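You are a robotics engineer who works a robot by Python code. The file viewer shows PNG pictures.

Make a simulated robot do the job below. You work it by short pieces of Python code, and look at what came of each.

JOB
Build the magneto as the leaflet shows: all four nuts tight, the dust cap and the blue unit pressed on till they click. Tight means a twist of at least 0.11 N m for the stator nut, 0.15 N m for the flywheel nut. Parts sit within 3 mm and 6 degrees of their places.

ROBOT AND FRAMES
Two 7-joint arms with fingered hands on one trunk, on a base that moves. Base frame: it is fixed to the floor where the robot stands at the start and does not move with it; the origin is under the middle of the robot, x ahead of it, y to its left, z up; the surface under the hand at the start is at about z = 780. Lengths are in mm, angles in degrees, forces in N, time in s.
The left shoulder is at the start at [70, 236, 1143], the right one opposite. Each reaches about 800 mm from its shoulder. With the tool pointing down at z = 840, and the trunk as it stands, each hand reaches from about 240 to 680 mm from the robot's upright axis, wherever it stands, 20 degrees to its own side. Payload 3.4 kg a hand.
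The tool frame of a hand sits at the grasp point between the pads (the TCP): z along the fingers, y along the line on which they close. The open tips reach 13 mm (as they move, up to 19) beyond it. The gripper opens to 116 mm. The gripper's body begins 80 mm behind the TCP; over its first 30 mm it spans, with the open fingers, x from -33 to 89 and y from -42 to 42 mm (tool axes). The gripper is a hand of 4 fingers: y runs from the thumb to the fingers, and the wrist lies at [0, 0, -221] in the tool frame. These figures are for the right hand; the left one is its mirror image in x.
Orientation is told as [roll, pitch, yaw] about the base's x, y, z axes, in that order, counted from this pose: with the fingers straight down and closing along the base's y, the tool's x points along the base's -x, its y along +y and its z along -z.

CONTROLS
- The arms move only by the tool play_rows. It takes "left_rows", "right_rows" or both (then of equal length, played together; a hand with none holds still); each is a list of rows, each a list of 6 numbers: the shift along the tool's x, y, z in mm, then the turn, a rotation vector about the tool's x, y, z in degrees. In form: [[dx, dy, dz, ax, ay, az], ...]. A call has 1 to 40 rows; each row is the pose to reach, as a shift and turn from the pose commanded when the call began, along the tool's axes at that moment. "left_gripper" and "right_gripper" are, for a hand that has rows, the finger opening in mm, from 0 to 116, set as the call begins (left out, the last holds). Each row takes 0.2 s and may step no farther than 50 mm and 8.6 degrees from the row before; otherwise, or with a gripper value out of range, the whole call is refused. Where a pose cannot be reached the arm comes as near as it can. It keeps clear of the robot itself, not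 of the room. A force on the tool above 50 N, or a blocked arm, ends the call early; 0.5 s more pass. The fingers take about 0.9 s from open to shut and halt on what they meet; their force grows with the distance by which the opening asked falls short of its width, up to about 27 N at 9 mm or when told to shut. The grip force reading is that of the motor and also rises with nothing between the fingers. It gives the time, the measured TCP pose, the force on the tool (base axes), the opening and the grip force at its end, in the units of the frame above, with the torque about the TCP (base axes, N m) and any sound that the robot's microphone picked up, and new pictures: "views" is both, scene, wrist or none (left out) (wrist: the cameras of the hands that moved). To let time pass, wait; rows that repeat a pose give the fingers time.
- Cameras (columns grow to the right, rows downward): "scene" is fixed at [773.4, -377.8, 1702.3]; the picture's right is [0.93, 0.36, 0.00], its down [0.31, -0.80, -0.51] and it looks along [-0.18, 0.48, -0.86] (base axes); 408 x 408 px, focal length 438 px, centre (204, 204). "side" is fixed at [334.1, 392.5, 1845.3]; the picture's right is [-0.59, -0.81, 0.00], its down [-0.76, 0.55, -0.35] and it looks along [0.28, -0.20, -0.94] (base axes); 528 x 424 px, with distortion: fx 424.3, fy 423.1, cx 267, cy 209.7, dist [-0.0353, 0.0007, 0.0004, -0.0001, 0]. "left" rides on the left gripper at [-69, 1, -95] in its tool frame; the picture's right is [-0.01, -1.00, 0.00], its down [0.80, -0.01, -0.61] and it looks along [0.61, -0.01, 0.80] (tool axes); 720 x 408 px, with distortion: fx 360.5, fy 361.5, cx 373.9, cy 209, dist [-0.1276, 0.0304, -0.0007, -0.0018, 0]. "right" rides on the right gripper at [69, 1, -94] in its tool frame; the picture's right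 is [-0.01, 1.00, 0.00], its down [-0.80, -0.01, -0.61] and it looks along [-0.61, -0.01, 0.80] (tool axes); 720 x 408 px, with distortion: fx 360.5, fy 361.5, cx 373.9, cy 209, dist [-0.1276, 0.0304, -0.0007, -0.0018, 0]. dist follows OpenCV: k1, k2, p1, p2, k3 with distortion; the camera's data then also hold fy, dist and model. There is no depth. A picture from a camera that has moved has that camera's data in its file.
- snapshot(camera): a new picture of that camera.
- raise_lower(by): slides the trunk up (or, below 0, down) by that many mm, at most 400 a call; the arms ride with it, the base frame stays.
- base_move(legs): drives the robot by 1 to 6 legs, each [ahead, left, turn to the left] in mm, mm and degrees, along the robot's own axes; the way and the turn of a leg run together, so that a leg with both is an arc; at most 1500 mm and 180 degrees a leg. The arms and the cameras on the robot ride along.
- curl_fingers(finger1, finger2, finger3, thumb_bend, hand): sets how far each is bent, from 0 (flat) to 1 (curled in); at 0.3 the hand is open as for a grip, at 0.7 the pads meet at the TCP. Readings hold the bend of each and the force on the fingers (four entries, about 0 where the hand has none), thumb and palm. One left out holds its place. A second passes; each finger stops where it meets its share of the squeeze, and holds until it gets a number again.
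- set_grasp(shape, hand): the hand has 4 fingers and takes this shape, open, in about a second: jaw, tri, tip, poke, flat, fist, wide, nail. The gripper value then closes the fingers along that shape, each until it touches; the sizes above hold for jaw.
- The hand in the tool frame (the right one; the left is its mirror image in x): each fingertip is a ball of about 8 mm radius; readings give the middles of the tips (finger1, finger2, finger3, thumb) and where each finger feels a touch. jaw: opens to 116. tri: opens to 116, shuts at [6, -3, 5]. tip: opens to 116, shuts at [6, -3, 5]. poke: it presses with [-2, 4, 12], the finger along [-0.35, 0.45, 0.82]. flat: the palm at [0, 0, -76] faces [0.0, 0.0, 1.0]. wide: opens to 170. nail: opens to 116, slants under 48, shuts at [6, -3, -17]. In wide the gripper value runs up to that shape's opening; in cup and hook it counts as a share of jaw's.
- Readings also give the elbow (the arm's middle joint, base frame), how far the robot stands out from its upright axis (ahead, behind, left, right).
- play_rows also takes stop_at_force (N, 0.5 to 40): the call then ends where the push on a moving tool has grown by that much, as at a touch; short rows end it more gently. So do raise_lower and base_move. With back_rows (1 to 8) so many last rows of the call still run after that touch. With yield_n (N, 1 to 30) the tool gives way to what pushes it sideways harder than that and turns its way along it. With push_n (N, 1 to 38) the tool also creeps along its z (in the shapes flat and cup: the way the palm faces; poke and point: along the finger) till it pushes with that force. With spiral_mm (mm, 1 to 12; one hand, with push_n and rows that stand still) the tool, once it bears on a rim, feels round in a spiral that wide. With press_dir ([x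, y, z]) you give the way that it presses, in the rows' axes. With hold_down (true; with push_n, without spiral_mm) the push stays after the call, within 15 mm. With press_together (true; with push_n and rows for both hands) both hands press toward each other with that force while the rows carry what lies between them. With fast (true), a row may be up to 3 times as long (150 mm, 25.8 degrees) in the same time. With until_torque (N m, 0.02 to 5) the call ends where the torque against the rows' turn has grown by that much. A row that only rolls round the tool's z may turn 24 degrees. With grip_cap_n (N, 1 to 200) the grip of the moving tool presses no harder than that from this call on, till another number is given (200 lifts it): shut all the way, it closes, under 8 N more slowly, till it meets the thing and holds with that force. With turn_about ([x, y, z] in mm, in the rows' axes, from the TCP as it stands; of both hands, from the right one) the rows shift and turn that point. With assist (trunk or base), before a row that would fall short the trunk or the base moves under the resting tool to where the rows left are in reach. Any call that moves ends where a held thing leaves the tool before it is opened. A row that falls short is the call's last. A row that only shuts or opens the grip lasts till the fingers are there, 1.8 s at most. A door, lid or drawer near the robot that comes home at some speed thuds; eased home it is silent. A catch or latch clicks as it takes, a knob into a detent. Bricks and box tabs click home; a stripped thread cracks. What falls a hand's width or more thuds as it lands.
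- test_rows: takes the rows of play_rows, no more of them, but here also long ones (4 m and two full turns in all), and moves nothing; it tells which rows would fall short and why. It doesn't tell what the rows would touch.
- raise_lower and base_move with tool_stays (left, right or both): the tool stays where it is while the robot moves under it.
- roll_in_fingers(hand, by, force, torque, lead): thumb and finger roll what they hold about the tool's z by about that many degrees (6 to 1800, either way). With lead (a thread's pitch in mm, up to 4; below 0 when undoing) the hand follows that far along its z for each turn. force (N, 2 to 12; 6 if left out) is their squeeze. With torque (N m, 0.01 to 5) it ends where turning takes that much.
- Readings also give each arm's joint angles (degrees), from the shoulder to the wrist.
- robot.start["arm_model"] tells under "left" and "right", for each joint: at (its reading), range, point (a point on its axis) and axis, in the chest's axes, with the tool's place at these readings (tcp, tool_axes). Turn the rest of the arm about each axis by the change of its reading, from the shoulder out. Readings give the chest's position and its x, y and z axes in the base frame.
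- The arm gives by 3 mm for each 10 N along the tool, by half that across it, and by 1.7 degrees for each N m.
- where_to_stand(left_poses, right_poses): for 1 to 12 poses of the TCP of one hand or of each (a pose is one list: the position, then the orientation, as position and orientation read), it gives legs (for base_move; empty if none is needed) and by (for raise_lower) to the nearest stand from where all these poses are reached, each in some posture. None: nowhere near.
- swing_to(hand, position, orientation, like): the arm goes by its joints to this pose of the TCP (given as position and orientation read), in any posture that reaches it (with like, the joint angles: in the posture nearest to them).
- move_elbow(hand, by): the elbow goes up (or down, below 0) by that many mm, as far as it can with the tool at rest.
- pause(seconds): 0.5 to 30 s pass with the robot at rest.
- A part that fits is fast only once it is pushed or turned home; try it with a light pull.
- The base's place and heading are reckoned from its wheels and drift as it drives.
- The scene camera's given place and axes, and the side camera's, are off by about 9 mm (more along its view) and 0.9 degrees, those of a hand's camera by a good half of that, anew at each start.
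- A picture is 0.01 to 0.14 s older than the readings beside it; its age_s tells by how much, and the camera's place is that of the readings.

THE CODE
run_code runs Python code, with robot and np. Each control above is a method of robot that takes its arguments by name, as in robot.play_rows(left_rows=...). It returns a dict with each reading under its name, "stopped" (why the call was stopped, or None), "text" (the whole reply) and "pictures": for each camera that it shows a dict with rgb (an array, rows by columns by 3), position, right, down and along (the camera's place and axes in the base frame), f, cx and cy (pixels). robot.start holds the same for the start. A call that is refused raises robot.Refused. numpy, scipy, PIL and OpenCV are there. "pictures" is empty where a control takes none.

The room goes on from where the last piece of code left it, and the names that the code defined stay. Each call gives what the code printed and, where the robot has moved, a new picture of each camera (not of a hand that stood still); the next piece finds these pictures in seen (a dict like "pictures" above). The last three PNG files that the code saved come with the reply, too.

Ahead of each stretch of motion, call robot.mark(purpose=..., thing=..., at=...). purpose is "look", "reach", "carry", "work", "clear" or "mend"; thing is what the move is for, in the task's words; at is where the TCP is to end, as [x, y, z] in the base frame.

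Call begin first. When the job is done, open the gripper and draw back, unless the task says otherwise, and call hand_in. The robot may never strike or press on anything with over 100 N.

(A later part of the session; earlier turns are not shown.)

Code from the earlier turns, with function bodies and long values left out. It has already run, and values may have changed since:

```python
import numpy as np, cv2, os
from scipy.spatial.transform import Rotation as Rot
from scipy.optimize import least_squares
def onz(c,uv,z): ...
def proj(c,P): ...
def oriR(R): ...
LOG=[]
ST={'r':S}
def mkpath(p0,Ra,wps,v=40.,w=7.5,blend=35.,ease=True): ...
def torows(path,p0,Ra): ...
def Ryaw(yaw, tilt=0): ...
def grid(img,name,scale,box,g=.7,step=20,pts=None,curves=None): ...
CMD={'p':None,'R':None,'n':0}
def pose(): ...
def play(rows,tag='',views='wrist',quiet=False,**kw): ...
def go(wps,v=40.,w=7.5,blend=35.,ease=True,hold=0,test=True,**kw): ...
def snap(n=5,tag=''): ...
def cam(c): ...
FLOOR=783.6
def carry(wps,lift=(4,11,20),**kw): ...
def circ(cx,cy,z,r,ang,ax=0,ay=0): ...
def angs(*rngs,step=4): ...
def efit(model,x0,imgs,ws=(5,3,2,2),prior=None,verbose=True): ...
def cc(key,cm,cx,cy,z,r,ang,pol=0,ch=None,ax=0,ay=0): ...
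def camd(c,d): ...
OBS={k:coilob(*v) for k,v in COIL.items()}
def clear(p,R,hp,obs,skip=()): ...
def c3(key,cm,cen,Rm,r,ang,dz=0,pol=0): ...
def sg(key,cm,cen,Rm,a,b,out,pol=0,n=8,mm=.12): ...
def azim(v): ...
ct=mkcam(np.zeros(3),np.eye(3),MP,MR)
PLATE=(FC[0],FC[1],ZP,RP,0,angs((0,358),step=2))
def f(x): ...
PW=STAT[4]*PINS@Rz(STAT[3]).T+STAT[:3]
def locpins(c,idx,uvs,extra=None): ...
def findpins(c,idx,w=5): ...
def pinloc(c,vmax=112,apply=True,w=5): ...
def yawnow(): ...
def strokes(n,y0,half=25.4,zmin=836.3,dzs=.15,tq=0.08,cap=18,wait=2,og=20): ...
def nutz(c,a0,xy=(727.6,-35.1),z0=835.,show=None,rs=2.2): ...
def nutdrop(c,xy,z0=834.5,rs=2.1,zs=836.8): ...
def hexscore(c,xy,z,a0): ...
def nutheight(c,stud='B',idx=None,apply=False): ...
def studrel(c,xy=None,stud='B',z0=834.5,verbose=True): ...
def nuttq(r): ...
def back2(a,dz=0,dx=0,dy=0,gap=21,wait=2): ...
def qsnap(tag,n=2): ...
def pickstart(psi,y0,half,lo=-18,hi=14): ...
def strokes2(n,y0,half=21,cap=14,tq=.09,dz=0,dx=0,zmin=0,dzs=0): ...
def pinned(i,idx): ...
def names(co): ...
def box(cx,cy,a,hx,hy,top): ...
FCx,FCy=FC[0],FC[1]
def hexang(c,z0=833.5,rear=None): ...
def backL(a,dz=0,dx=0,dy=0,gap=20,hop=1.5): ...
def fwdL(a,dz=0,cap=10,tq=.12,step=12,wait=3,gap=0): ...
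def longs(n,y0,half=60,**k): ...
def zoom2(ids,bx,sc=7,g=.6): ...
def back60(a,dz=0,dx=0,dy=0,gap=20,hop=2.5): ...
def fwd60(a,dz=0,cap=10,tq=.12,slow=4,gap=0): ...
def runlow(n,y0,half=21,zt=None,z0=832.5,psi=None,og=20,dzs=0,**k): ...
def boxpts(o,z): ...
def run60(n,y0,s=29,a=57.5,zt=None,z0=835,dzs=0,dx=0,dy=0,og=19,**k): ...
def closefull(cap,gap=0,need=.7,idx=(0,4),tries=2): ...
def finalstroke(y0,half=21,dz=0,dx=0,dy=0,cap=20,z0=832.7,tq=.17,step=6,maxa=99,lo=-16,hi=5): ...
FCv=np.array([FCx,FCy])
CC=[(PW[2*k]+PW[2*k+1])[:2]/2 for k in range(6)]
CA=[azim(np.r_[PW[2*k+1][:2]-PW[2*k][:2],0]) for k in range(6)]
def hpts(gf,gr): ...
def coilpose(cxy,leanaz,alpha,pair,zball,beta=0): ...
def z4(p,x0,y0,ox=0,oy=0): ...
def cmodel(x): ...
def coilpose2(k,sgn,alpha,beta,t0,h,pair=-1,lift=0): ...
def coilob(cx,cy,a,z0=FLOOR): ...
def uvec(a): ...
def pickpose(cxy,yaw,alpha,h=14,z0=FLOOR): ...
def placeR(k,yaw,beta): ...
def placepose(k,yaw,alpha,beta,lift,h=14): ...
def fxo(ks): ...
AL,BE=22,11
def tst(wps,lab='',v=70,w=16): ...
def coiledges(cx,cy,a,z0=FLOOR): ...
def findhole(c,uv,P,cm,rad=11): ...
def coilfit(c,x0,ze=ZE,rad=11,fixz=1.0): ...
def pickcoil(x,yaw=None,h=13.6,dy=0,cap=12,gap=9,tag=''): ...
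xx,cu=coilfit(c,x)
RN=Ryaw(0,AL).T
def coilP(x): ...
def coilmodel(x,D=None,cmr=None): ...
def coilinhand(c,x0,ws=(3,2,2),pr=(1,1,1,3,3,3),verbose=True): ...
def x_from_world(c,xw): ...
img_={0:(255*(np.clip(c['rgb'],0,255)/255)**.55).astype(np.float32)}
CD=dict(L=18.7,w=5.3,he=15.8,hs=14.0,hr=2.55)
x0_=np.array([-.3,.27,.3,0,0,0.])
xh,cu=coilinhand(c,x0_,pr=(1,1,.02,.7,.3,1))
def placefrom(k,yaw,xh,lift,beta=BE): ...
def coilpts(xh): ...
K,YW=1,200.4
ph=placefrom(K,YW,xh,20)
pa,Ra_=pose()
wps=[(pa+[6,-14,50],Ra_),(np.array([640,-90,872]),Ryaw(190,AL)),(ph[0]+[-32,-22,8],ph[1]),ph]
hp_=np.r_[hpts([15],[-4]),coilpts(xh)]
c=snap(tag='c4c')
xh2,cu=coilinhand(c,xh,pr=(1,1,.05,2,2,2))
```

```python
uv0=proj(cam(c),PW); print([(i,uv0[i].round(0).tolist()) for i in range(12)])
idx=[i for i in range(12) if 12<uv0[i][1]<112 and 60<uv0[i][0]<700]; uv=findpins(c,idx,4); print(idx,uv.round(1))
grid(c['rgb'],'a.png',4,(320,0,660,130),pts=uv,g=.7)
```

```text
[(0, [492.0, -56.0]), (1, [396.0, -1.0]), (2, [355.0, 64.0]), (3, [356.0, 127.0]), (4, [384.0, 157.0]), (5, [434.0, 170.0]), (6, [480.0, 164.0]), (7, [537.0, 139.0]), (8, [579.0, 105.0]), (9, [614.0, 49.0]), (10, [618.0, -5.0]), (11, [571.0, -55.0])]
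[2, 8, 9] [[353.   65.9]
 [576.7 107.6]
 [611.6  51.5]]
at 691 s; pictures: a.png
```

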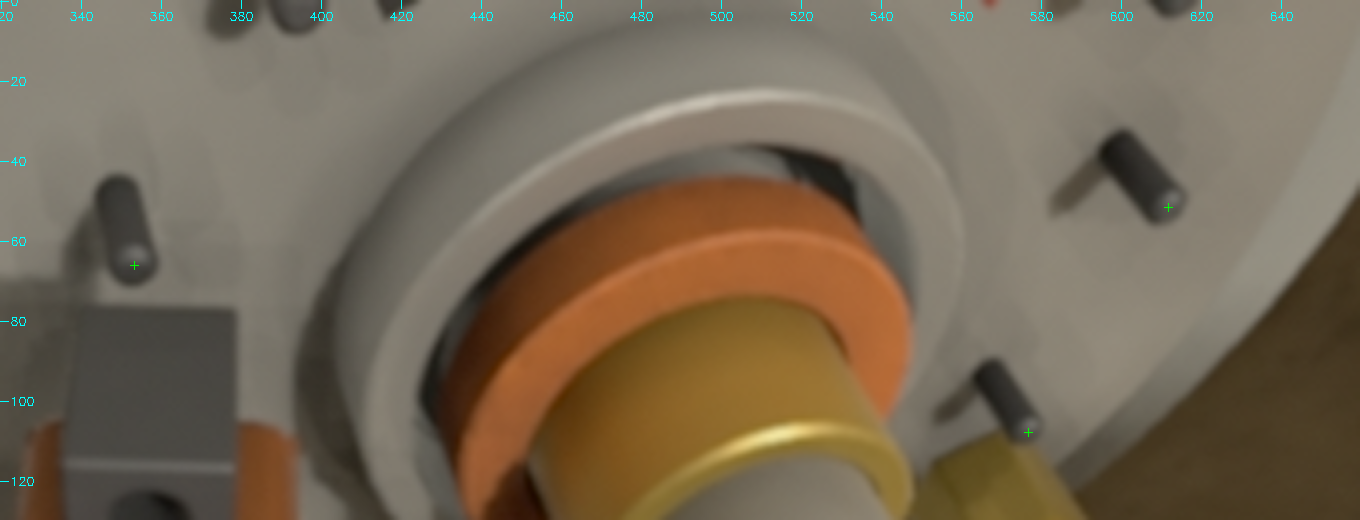

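```python
def applyloc(c,idx,uv):
    xx=locpins(c,idx,uv); c['pe']=c['pe']+xx[:3]; c['Re']=Rot.from_rotvec(np.radians(xx[3:])).as_matrix()@c['Re']; CMD['p']=c['pe'].copy(); CMD['R']=c['Re'].copy(); CMD['n']=20
applyloc(c,idx,uv-[0,.5])
def setcoil(k,yaw,xh,lift=4.2,beta=BE,f=2.5,off=(0,0,0),tag=''):
    pa,Ra_=pose(); pg,Rg=placefrom(k,yaw,xh,lift,beta); pg=pg+off-.3*uvec(azim(np.r_[CC[k]-FCv,0])); D=pa[2]-pg[2]; print('shift',(pg-pa).round(2))
    zs=[z for z in (D-11.5,D-7.5,D-5.5,D-4,D-2.7,D-1.3,D) if z>1]
    rows_=torows([(np.r_[pg[:2],pa[2]-z],Rg) for z in zs],pa,Ra_)
    return play(rows_,stop_at_force=f,tag=tag)
xh=np.r_[(xh2[:3]+xh[:3])/2,xh2[3:]]
r=setcoil(K,YW,xh,tag='c4d')
c=snap(tag='c4d'); xh3,cu=coilinhand(c,xh,pr=(1,1,.05,2,2,2)); print('lift',(pose()[0]+pose()[1]@coilP(xh3)[0])[2]-818.5)
grid(c['rgb'],'a.png',4,(230,20,510,230),pts=proj(cam(c),PW),g=.6)
```

```text
loc [-0.83  0.4   0.15 -0.11 -0.02  0.15] 0.4
shift [  0.68   0.16 -16.23]
rows 7 innov [-0.49 -0.36  0.2 ] [ 0.16 -0.02  0.14]
t 692.6 stopped: None
  pos [749.0, -134.9, 846.7] [-11.7, 20.9, -162.9] est [ 749.75 -134.51  846.51] [ -11.57   20.83 -162.96]
  F [0.8, -0.1, -0.4] M [-0.03, -0.01, 0.0] gap 14.5 grip 12.2 ff [11.0, 0.1, 0.0, 0.0, 10.8, 0.0]
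  tips [[-18.7, 14.9, 3.7], [18.8, 6.5, 1.0], [19.4, -5.9, 1.0], [-17.7, -14.8, 3.8]] bend [0.65, 0.72, 0.72, 0.64]
  q [61.2, 26.5, -56.7, 66.0, 36.2, -104.6, -7.9] elbow [545.1, 71.2, 1037.9] chest z 1144.7
  * left_touch [[-19.1, 9.5, 4.8], None, None, [-19.2, -9.8, 4.5]]
LOG 146 c4d
fit [ 0.89  0.14  0.68 -0.2   0.71 -0.78] | rms [(8, 0.23), (4, 1.16), (7, 0.21), (5, 0.16), (8, 0.13), (7, 0.37), (5, 0.11), (8, 0.16), (18, 0.18), (10, 0.5)]
lift 4.598627249704009
at 693 s; pictures: scene, left, side, a.png
```

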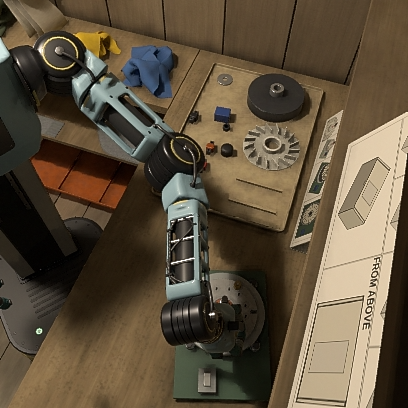

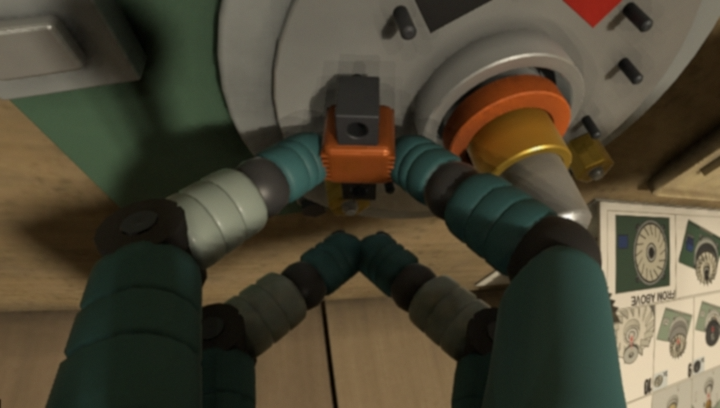

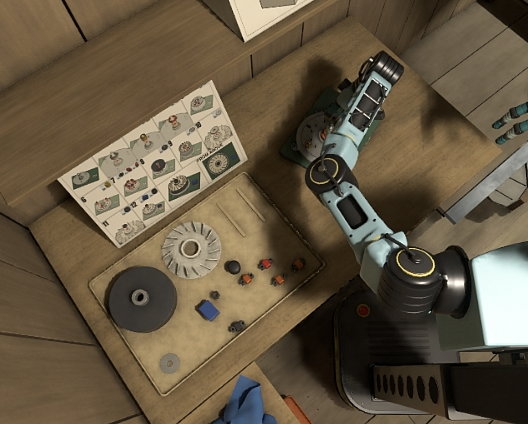

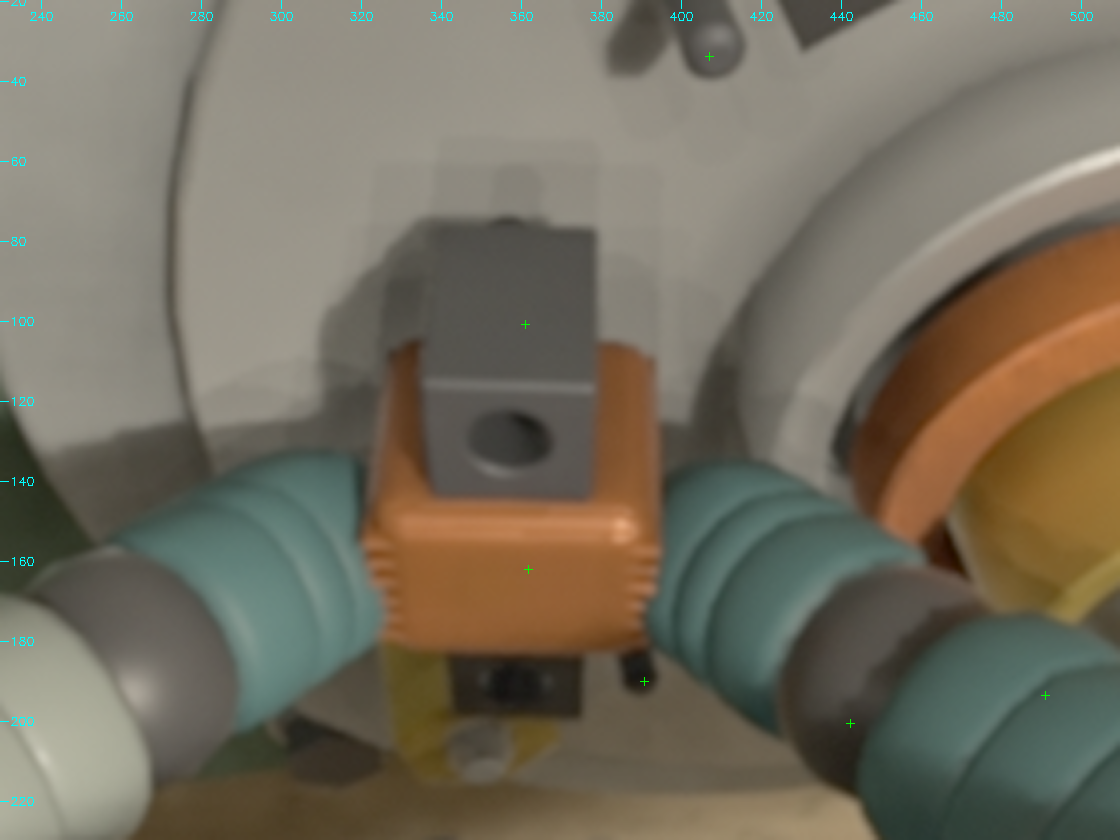

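```python
def letgo(k,more=[],gap=22,**kw):
    pa,Ra_=pose(); out=uvec(azim(np.r_[CC[k]-FCv,0]))
    pre=[(pa+out*.3,Ra_),(pa+out*.6+[0,0,.5],Ra_),(pa+out*1+[0,0,4],Ra_),(pa+out*2+[0,0,11],Ra_),(pa+out*5+[0,0,19],Ra_)]
    kk={a:kw.pop(a) for a in ('v','w','blend') if a in kw}
    path=pre+(mkpath(pre[-1][0],Ra_,more,**kk) if more else [(pa+out*7+[0,0,23],Ra_)])
    rows_=torows(path,pa,Ra_); t=robot.test_rows(left_rows=rows_)['text']
    if 'every row is in reach' not in t: print(t); raise RuntimeError
    print([clear(p_,R_,hpts([gap],[gap]),OBS,skip=('n%d'%k,'pins'))[0] for p_,R_ in path])
    return play(rows_,left_gripper=gap,**kw)
robot.mark(purpose='clear',thing='coil',at=[round(float(v)) for v in pose()[0]+[2,-6,23]])
r=letgo(K,tag='c4e'); OBS['n1']=coilob(*CC[1],CA[1],818.5)
c=snap(tag='c4e'); grid(c['rgb'],'a.png',4,(230,0,510,190),curves=[proj(cam(c),coiledges(*CC[1],CA[1]+180,818.5))],g=.6)
```

```text
[-0.9, -0.4, 2.2, 3.4, 6.6, 9.6]
rows 6 innov [ 1.23 -0.35 -0.05] [0.13 0.01 0.04]
t 694.9 stopped: None
  pos [753.0, -141.0, 869.7] [-11.7, 20.8, -162.9] est [ 752.43 -141.14  869.5 ] [ -11.6    20.84 -162.96]
  F [0.0, -0.2, 0.8] M [-0.04, -0.01, -0.01] gap 21.4 grip 0.1 ff [0.0, 0.0, 0.0, 0.0, 0.0, 0.0]
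  tips [[-18.8, 19.3, 4.8], [18.2, 17.8, 3.9], [19.4, -17.6, 3.5], [-18.7, -19.0, 4.6]] bend [0.63, 0.63, 0.63, 0.62]
  q [63.8, 25.4, -56.1, 64.8, 36.4, -106.7, -9.0] elbow [546.7, 64.4, 1045.7] chest z 1144.7
LOG 147 c4e
at 695 s; pictures: scene, left, side, a.png
```

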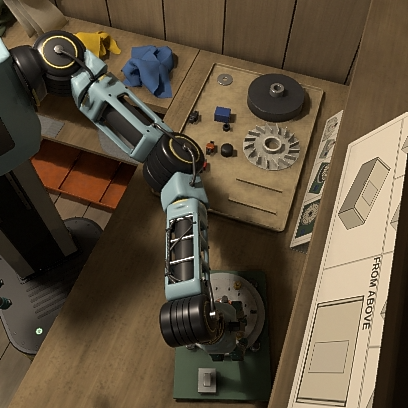

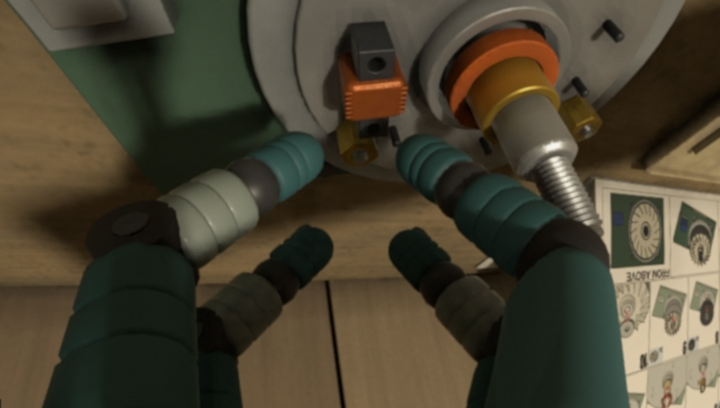

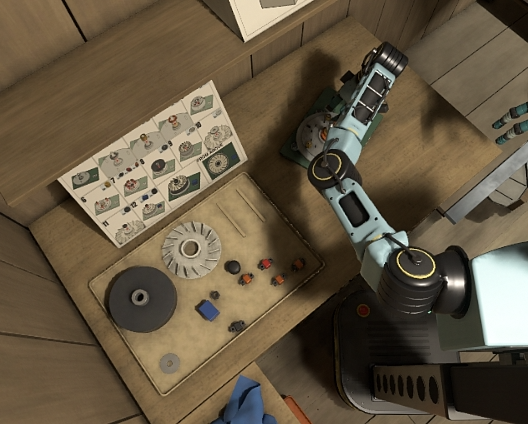

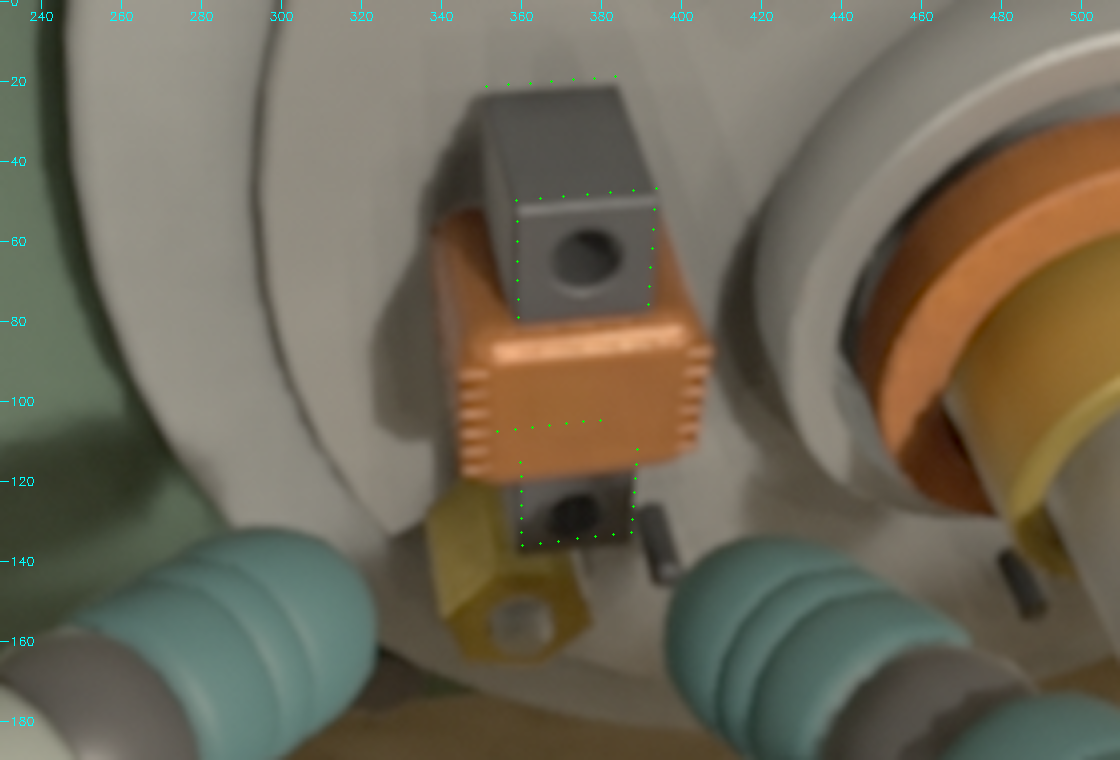

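```python
def tocoil(nm,flip,via,og=24,dy=0,tag=''):
    o=OBS[nm][0]; gp=pickpose(o[1:3],o[3]+180*flip,AL); hv=(gp[0]+[0,0,22]+gp[1]@[0,dy,0],gp[1]); pa,Ra_=pose()
    d=(via[-1][0] if via else pa)-hv[0]; d[2]=0; d*=35/np.linalg.norm(d)
    wps=via+[(hv[0]+d+[0,0,18],hv[1]),hv]
    cl=[clear(p_,R_,hpts([og],[og]),OBS) for p_,R_ in mkpath(pa,Ra_,wps,v=42,w=8.3,blend=30)]; print([c_[0] for c_ in cl])
    if min(c_[0] for c_ in cl)<5: print(cl); raise RuntimeError
    robot.mark(purpose='reach',thing='coil',at=[round(float(v)) for v in gp[0]])
    r=go(wps,v=42,w=8.3,blend=30,left_gripper=og,tag=tag)
    c=snap(tag=tag); x,cu=coilfit(c,list(o[1:4]))
    grid(c['rgb'],'a.png',4,(200,10,520,210),curves=cu,g=.55); return c,x
pa,Ra_=pose()
c,x=tocoil('c3',1,[(pa+[-25,-15,22],Ra_),(np.array([655,-110,895]),Ryaw(212,AL))],og=23,tag='c3a')
```

```text
[18.7, 14.4, 16.8, 24.7, 39.1, 51.7, 61.7, 84.6, 68.1, 51.3, 49.1, 44.4, 30.4, 28.9, 15.4, 11.0]
rows 16 innov [ 2.22  1.36 -0.23] [-0.07 -0.04  0.04]
t 698.5 stopped: None
  pos [534.2, 330.1, 830.3] [0.0, 21.9, -88.2] est [532.78 329.59 830.58] [  0.02  21.97 -88.28]
  F [-0.3, -0.4, -0.6] M [0.02, 0.02, 0.0] gap 23.4 grip 0.1 ff [0.1, 0.0, 0.1, 0.1, 0.0, 0.0]
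  tips [[-19.3, 19.7, 4.9], [19.2, 19.6, 5.3], [18.9, -19.0, 3.4], [-18.5, -19.9, 5.5]] bend [0.62, 0.62, 0.62, 0.62]
  q [45.2, 127.6, -89.0, 132.5, 68.6, -63.0, 55.4] elbow [356.0, 376.4, 1252.6] chest z 1147.3
LOG 148 c3a
holes [([368.83004529481536, 141.75673765627823], 1.19), ([367.16671358610205, 79.37910995661582], 1.76)]
coil [531.24 315.46  92.48 799.53] [ 0.  -0.9 -0.   0.6  0.5]
at 698 s; pictures: scene, left, side, a.png
```

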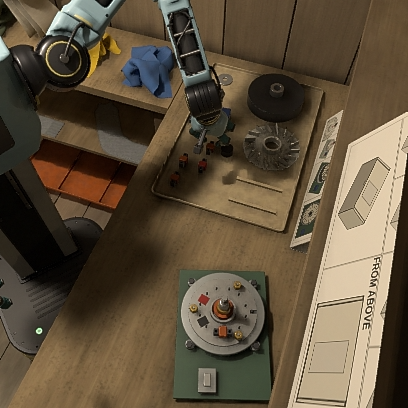

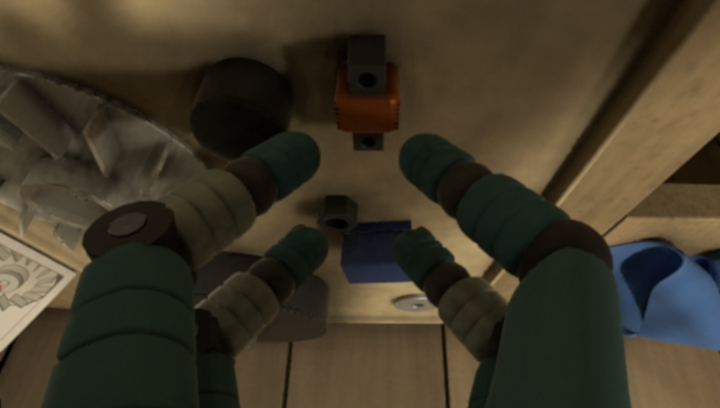

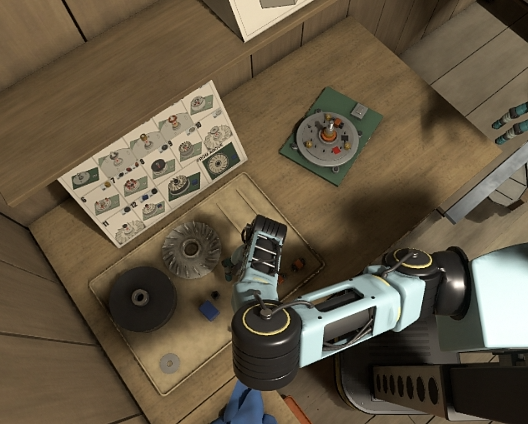

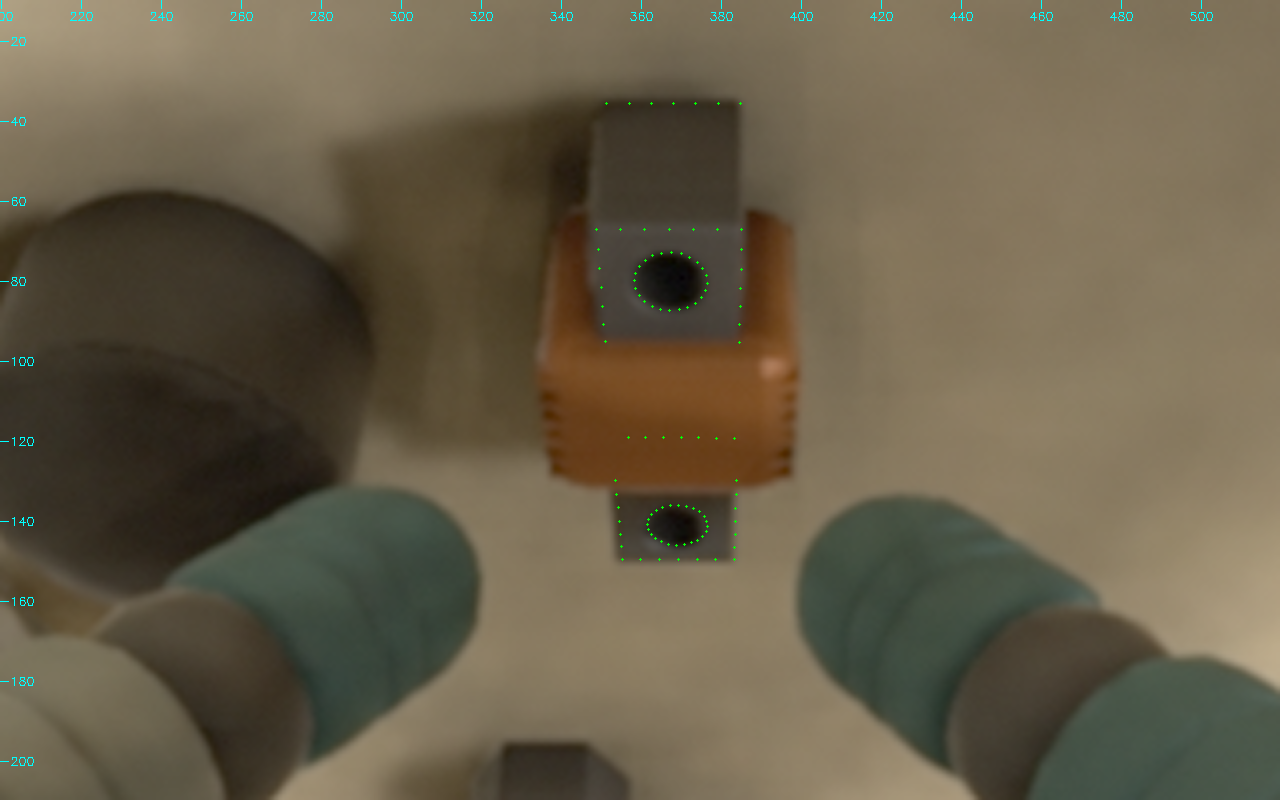

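```python
cm_=cam(c); print(OBS['cap'])
pb_=[(215,62),(238,57),(262,63),(282,76),(292,95)]; pt_=[(205,96),(225,95),(250,101),(272,113),(286,131),(232,159),(210,152),(193,135)]
def capres(x): return np.r_[[np.linalg.norm(onz(cm_,p,FLOOR)[:2]-x[:2])-x[2] for p in pb_],[np.linalg.norm(onz(cm_,p,x[3])[:2]-x[:2])-x[2] for p in pt_]]
rr=least_squares(capres,[575.8,321.7,16.5,800]); print(rr.x,rr.fun.round(1))
OBS['cap']=[('c',*rr.x)]
for dy in (0,-1,-1.5):
    pg,Rg=pickpose(x[:2],x[2]+180,AL,13.6); pg=pg+Rg@[0,dy-.3,0]; print(dy,clear(pg,Rg,hpts([23.4],[23.4]),OBS,skip=('c3',)))
grid(c['rgb'],'a.png',5,(160,30,400,200),curves=[proj(cm_,circ(*rr.x[:2],z,rr.x[2],angs((0,350),step=10))) for z in (FLOOR,rr.x[3])],g=.45)
```

```text
[('c', np.float64(575.7491269020287), np.float64(321.7415388082168), 16.5, np.float64(800.4544191823142))]
[576.17 323.48  16.9  801.94] [-0.1  0.  -0.1  0.2 -0.2  0.4 -0.1 -0.4  0.   0.4 -0.5  0.7 -0.3]
0 (-1.5, 'cap')
-1 (-0.7, 'cap')
-1.5 (-0.3, 'cap')
at 698 s; pictures: a.png
```

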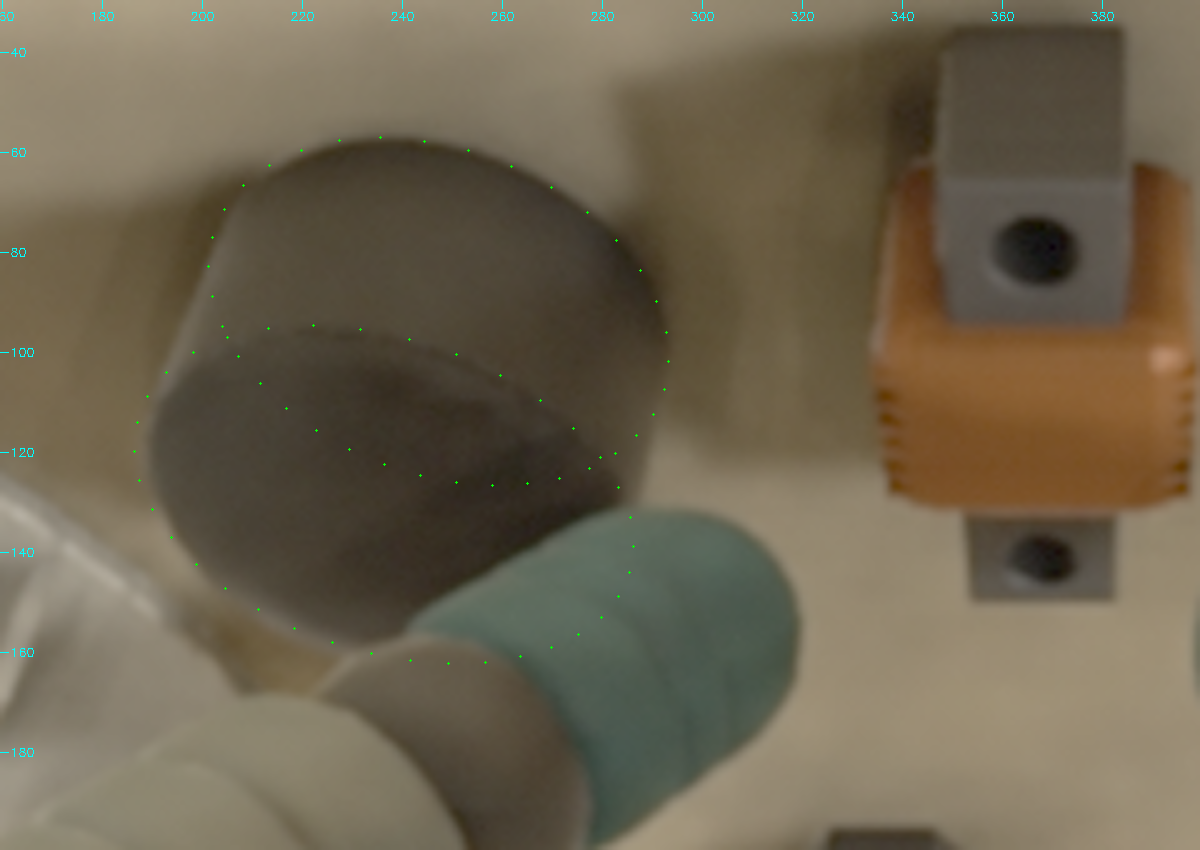

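```python
def pickcoil(x,h=13.6,dy=0,dt=0,cap=12,gap=9,tag='',skip=None):
    pa,Ra_=pose(); yw_=x[2] if abs((x[2]-oriR(Ra_)[2]+180)%360-180)<90 else x[2]+180
    pg,Rg=pickpose(x[:2]+dt*uvec(yw_)[:2],yw_,AL,h); pg=pg+Rg@[0,dy-.3,0]; g0=ST['r']['left_finger_gap']
    print('clear',clear(pg,Rg,hpts([g0],[g0]),OBS,skip=(skip,)))
    rows_=torows([(np.r_[pg[:2],z],Rg) for z in np.interp([5,11,16,19,21.5,23],[0,23],[pa[2],pg[2]])],pa,Ra_)
    r=play(rows_,stop_at_force=2.5,tag=tag,quiet=True); print(r['stopped'],r['left_ft_force'],r['left_finger forces'],r.get('left_touch'))
    if r['stopped']: return None
    r=play([[0,0,0,0,0,0]],left_gripper=gap,grip_cap_n=cap,tag=tag)
    c=snap(tag=tag); x0_=np.array([-dt-.2,.2,13.6-h+.3,0,0,-.5]); xh,cu=coilinhand(c,x0_,ws=(5,3,2,2),pr=(1,1,.02,.7,.3,1))
    grid(c['rgb'],'a.png',5,(260,50,460,220),curves=cu,g=.55); return xh
xh=pickcoil(x,h=14.2,dy=-1.2,dt=1.5,tag='c3b',skip='c3')
```

```text
clear (0.3, 'cap')
None [-0.2, -0.1, 0.1] [0.0, 0.0, 0.0, 0.1, 0.0, 0.0] None
rows 1 innov [0.84 0.68 0.3 ] [ 0.01  0.01 -0.11]
t 701.0 stopped: None
  pos [530.0, 330.6, 809.1] [0.1, 22.0, -87.7] est [529.64 330.15 809.18] [ -0.01  22.   -87.62]
  F [0.1, -0.1, -0.4] M [0.02, 0.02, 0.0] gap 15.5 grip 12.3 ff [11.3, 0.2, 0.1, 0.1, 11.3, 0.0]
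  tips [[-19.1, 15.4, 5.5], [20.3, 4.9, 0.6], [18.1, -7.3, 1.2], [-19.4, -15.4, 4.3]] bend [0.65, 0.72, 0.72, 0.64]
  q [44.1, 124.2, -91.7, 131.0, 65.3, -61.0, 59.0] elbow [369.3, 375.8, 1238.6] chest z 1147.3
  * left_mean force [-0.34, -0.15, 0.19]
  * left_touch [[-19.5, 11.6, 4.1], None, None, [-19.0, -8.8, 3.8]]
  * right_mean force [0.33, -0.1, 0.08]
LOG 149 c3b
fit [-1.7   0.75 -0.29 -1.43 -0.03  0.69] | rms [(8, 0.24), (3, 1.55), (7, 0.84), (5, 0.28), (7, 0.49), (3, 0.79), (5, 0.19), (8, 0.04), (17, 0.24), (16, 0.62)]
at 701 s; pictures: scene, left, side, a.png
```

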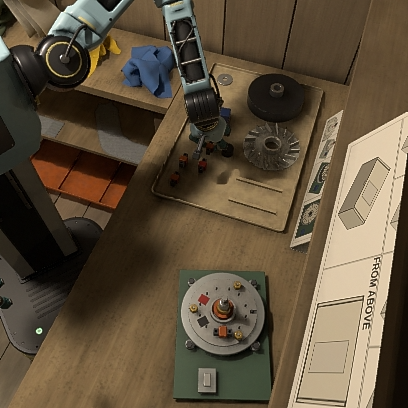

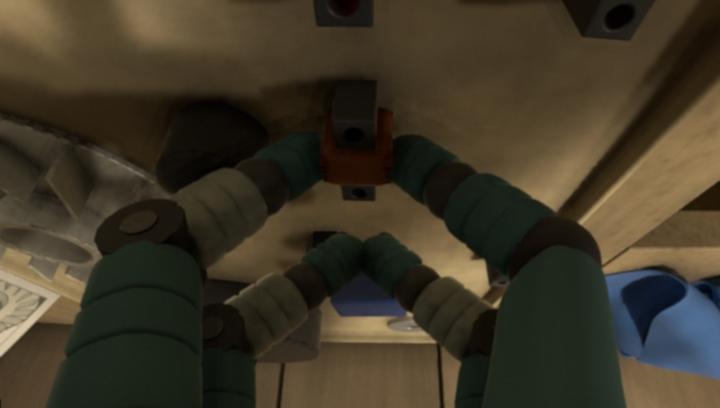

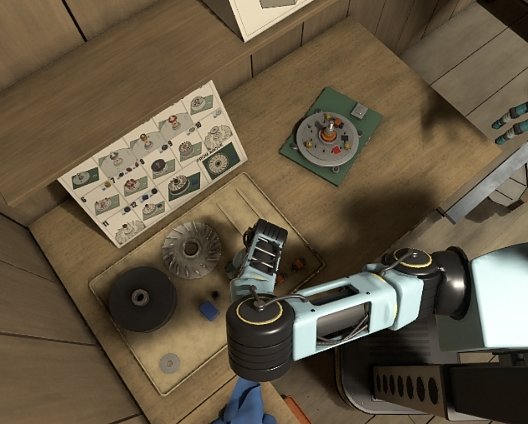

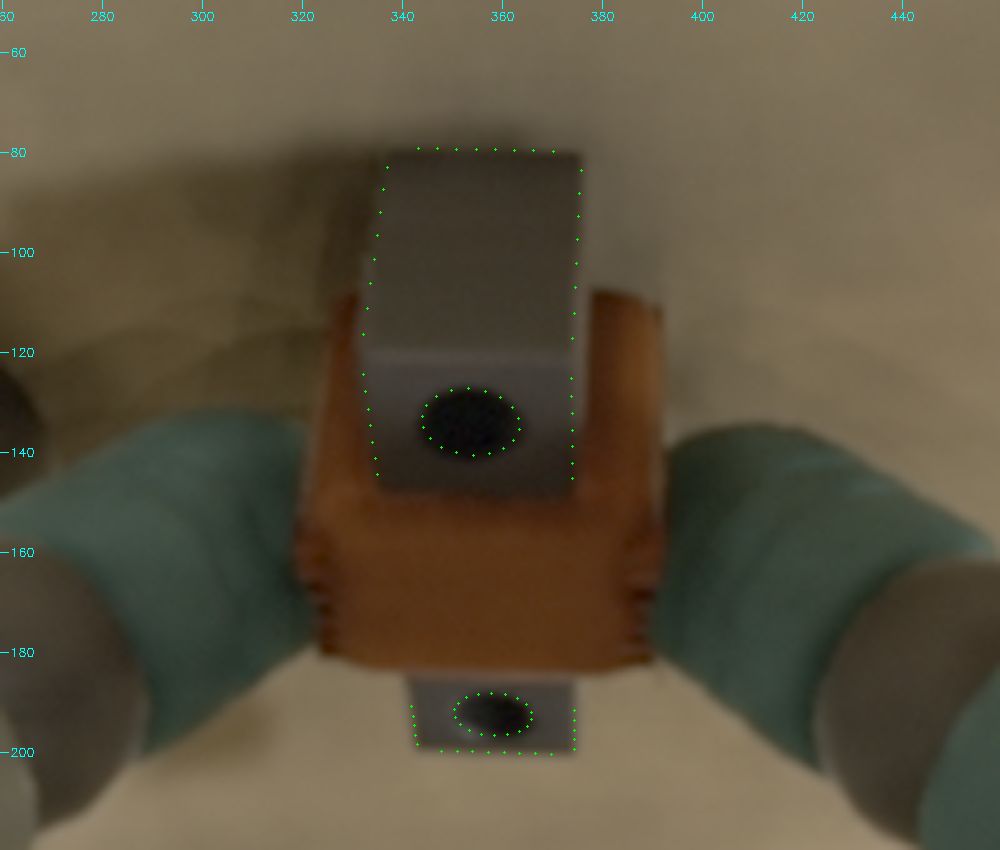

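```python
def tostator(nm,k,yaw,xh,via=[],tag='',show=(300,0,660,200)):
    OBS.pop(nm,None); ph=placefrom(k,yaw,xh,20); pa,Ra_=pose(); out=uvec(azim(np.r_[CC[k]-FCv,0]))
    nxt=(via[0][0] if via else ph[0])-pa; nxt[2]=0; nxt*=15/np.linalg.norm(nxt)
    wps=[(pa+nxt+[0,0,48],Ra_)]+via+[(ph[0]+out*32+[0,0,9],ph[1]),ph]
    hp_=np.r_[hpts([15],[-4]),coilpts(xh)]
    cl=[clear(p_,R_,hp_,OBS) for p_,R_ in mkpath(pa+[0,0,12],Ra_,wps,v=40,w=8,blend=35)]; print([c_[0] for c_ in cl])
    if min(c_[0] for c_ in cl[:-2])<6 or cl[-1][0]<1.5: print(cl); raise RuntimeError
    robot.mark(purpose='carry',thing='coil',at=[round(float(v)) for v in ph[0]-[0,0,16]])
    r=carry(wps,lift=(4,12),v=40,w=8,blend=35,tag=tag)
    c=snap(tag=tag); xh2,cu=coilinhand(c,xh,pr=(1,1,.05,2,2,2))
    uv0=proj(cam(c),PW); idx=[i for i in range(12) if 8<uv0[i][1]<125 and 40<uv0[i][0]<705 and (('n%d'%(i//2)) not in OBS) and not (330<uv0[i][0]<390 and uv0[i][1]>72)]
    uv=findpins(c,idx,4); print(idx,uv.round(1).tolist(),(uv-uv0[idx]).round(1).tolist())
    grid(c['rgb'],'a.png',2,(30,0,720,240),pts=uv,curves=cu,g=.6); return c,np.r_[(xh2[:3]+xh[:3])/2,xh2[3:]],idx,uv
K,YW=4,200.4
c,xh,idx,uv=tostator('c3',K,YW,xh,tag='c3c')
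```

```text
[14.4, 31.4, 33.1, 38.8, 55.4, 46.3, 45.5, 50.6, 71.4, 59.1, 39.0, 25.1, 9.1, 6.4]
rows 16 innov [-1.02 -0.69 -0.85] [ 0.18  0.14 -0.05]
t 704.8 stopped: None
  pos [710.3, -42.1, 862.5] [13.1, 21.6, -155.4] est [712.16 -40.73 862.42] [  13.29   21.62 -155.35]
  F [0.0, 0.4, -0.8] M [0.0, -0.01, 0.02] gap 14.8 grip 11.8 ff [11.6, 0.0, 0.0, 0.0, 11.7, 0.0]
  tips [[-19.1, 15.4, 5.5], [20.3, 4.9, 0.6], [19.3, -5.9, 1.0], [-19.4, -15.4, 4.3]] bend [0.65, 0.72, 0.72, 0.64]
  q [51.8, 69.1, -62.0, 114.2, 50.9, -79.9, 13.3] elbow [529.9, 267.6, 1082.3] chest z 1147.8
  * left_touch [[-18.6, 11.1, 5.6], None, None, [-18.8, -8.4, 3.9]]
LOG 150 c3c
fit [-1.44  0.61 -0.27 -0.9   0.39  0.55] | rms [(8, 0.44), (8, 0.23), (7, 0.53), (5, 0.23), (8, 0.15), (6, 0.99), (5, 0.1), (8, 0.08), (14, 0.13), (7, 1.23)]
[9] [[366.3, 74.3]] [[-0.6, 3.8]]
at 705 s; pictures: scene, left, side, a.png
```

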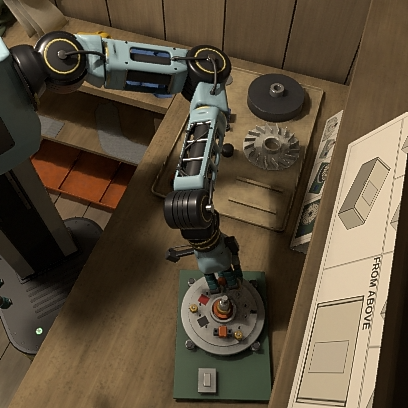

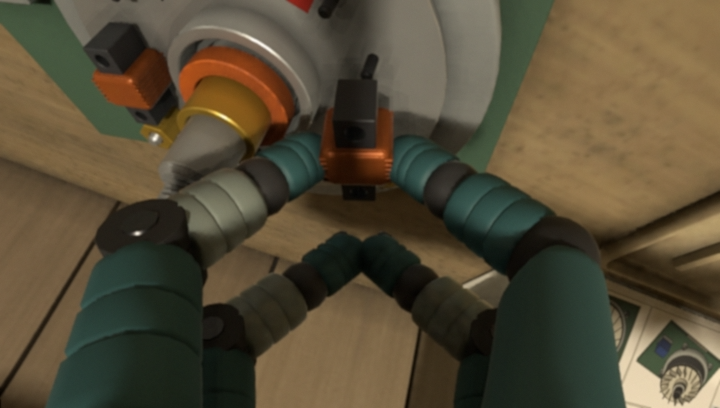

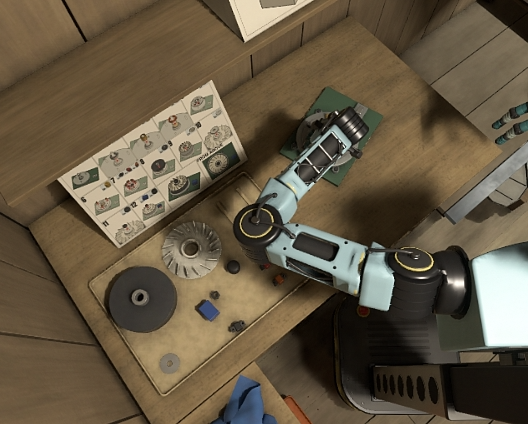

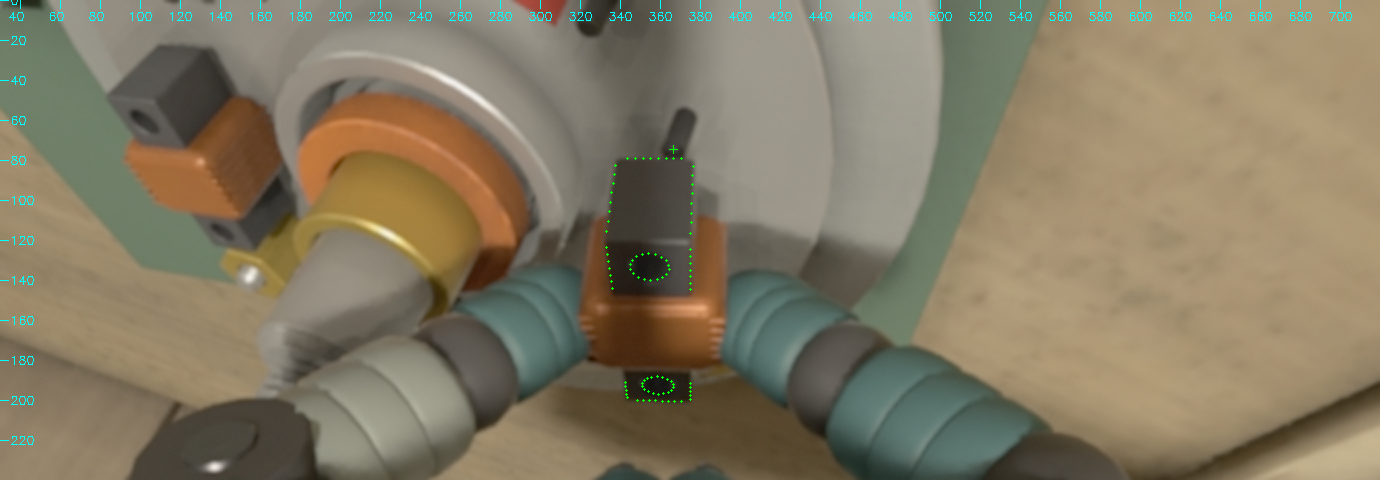

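```python
print(PLATE[:5]); 
for nm_ in ('x3','STAT'): print(nm_,globals().get(nm_))
def arc(cm,cx,cy,z,r,far,half,box_):
    az=azim(np.array([cx,cy,0])-cm['position'])+(0 if far else 180); a=angs((az-half,az+half),step=4); uv=proj(cm,circ(cx,cy,z,r,a))
    ok=(uv[:,0]>4)&(uv[:,0]<715)&(uv[:,1]>4)&(uv[:,1]<box_)&((circ(cx,cy,z,r,a)-cm['position'])@cm['along']>30); return a[ok]
c145=LOG[145]
def showc(c,L,name,box_=(30,0,720,200),sc=2):
    cm=cam(c); grid(c['rgb'],name,sc,box_,curves=[proj(cm,circ(*k[:4],angs((0,357),step=3))) for k in L],pts=proj(cm,PW),g=.6)
L_=[(FCx,FCy,812.5,86.15),(FCx,FCy,818.5,70.3),(FCx,FCy,833.6,19.5),(FCx,FCy,830.4,26.7),(FCx,FCy,848,13.1)]
showc(c145,L_,'a.png',(200,0,720,180),2.5); showc(c,L_,'b.png',(40,0,560,180),2.5)
```

```text
(np.float64(717.3), np.float64(-93.85), np.float64(812.4988653832887), np.float64(86.15145114943427), 0)
x3 [475.06 477.59  12.81  15.12  10.19  16.65]
STAT [717.29 -93.85 818.54 200.43   0.98]
at 705 s; pictures: a.png, b.png
```

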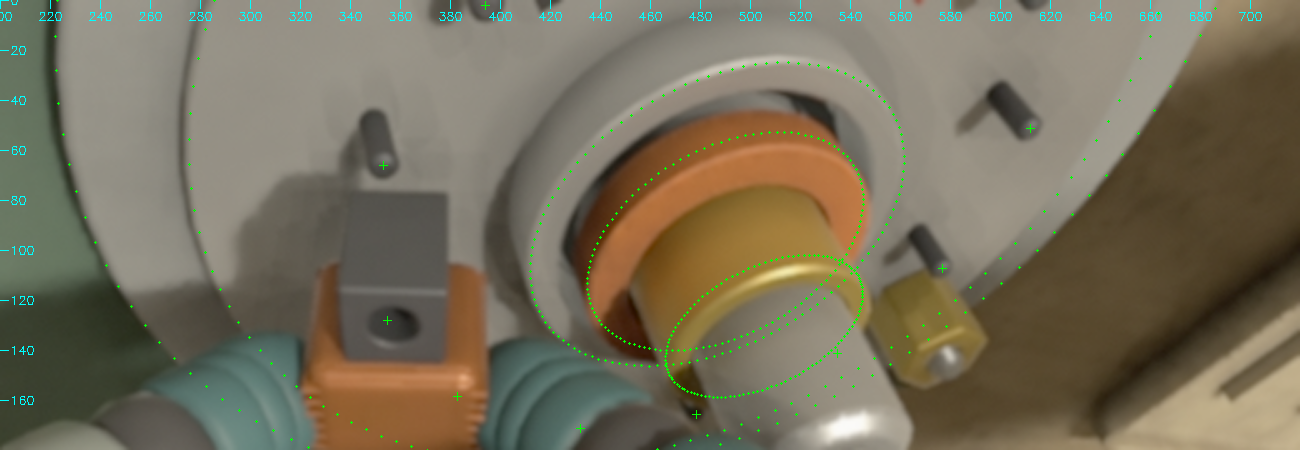

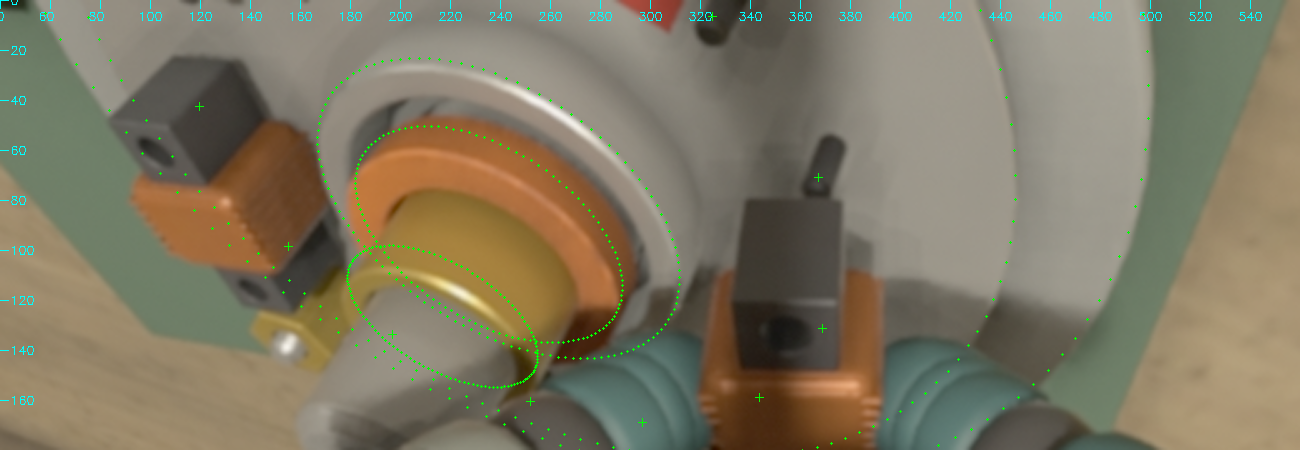

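```python
def visang(cm,k,far,half,vmax,excl=()):
    a=arc(cm,*k[:4],far,half,vmax); uv=proj(cm,circ(*k[:4],a)); ok=np.ones(len(a),bool)
    for (u0,v0,u1,v1) in excl: ok&=~((uv[:,0]>u0)&(uv[:,0]<u1)&(uv[:,1]>v0)&(uv[:,1]<v1))
    return a[ok]
def runs(a):
    return [s for s in np.split(a,np.nonzero(np.abs(np.diff(a))>4.1)[0]+1) if len(s)>3]
def loc2(c,pts=(),apply=True,excl=(),vmax=105,show=None,circs=None):
    cm=cam(c); L=[]
    for k,far,half in (circs or CIRC):
        for a in runs(visang(cm,k,far,half,vmax,list(excl)+[(318,68,400,210)])): L.append((k,a))
    P=np.array([p for p,u_ in pts]); U=np.array([u_ for p,u_ in pts])
    def m(x): a_=camd(c,x); return [cc(0,a_,*k[:4],a,k[4]) for k,a in L]
    pri=lambda x:np.r_[x[:3]/2*.5,x[3:]/.15*.5,(1.5*(proj(camd(c,x),P)-U)).ravel() if len(pts) else []]
    x,cu=efit(m,np.zeros(6),{0:c['rgb']},ws=(6,3,2,2),prior=pri)
    if len(pts): print('pts res',(proj(camd(c,x),P)-U).round(1).tolist())
    if apply: c['pe']=c['pe']+x[:3]; c['Re']=Rot.from_rotvec(np.radians(x[3:])).as_matrix()@c['Re']; CMD['p']=c['pe'].copy(); CMD['R']=c['Re'].copy(); CMD['n']=20
    return x,cu
# calibrate radii on the pin-localised picture
cm_=cam(c145); CIRC=[]
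for k,far,half,ex in (((FCx,FCy,812.5,86.15,-1),True,179,[(500,60,720,200)]),((FCx,FCy,818.5,71,0),True,179,[(400,0,720,200)]),((FCx,FCy,830.4,26.7,0),False,60,[])):
    aa=runs(visang(cm_,k,far,half,105,ex)); xr,_=efit(lambda x:[cc(0,cm_,k[0],k[1],k[2],x[0],a,k[4]) for a in aa],[k[3]],{0:c145['rgb']},ws=(4,2,2)); CIRC.append(((k[0],k[1],k[2],float(xr[0]),k[4]),far,half))
xx,cu=loc2(c,[(PW[9],(366.6,74.3)),(PW[10],(324.6,12))],excl=[(60,15,190,150)])
grid(c['rgb'],'a.png',2.5,(40,0,560,180),curves=cu,pts=proj(cam(c),PW),g=.6)
```

```text
fit [85.94] | rms [(7, 0.11), (4, 0.2)]
fit [70.71] | rms [(7, 0.36)]
fit [26.57] | rms [(20, 0.18)]
fit [-2.07 -0.67  0.9   0.13 -0.06 -0.07] | rms [(7, 0.26), (24, 0.58)]
pts res [[0.5, -0.0], [1.0, -0.0]]
at 705 s; pictures: a.png
```

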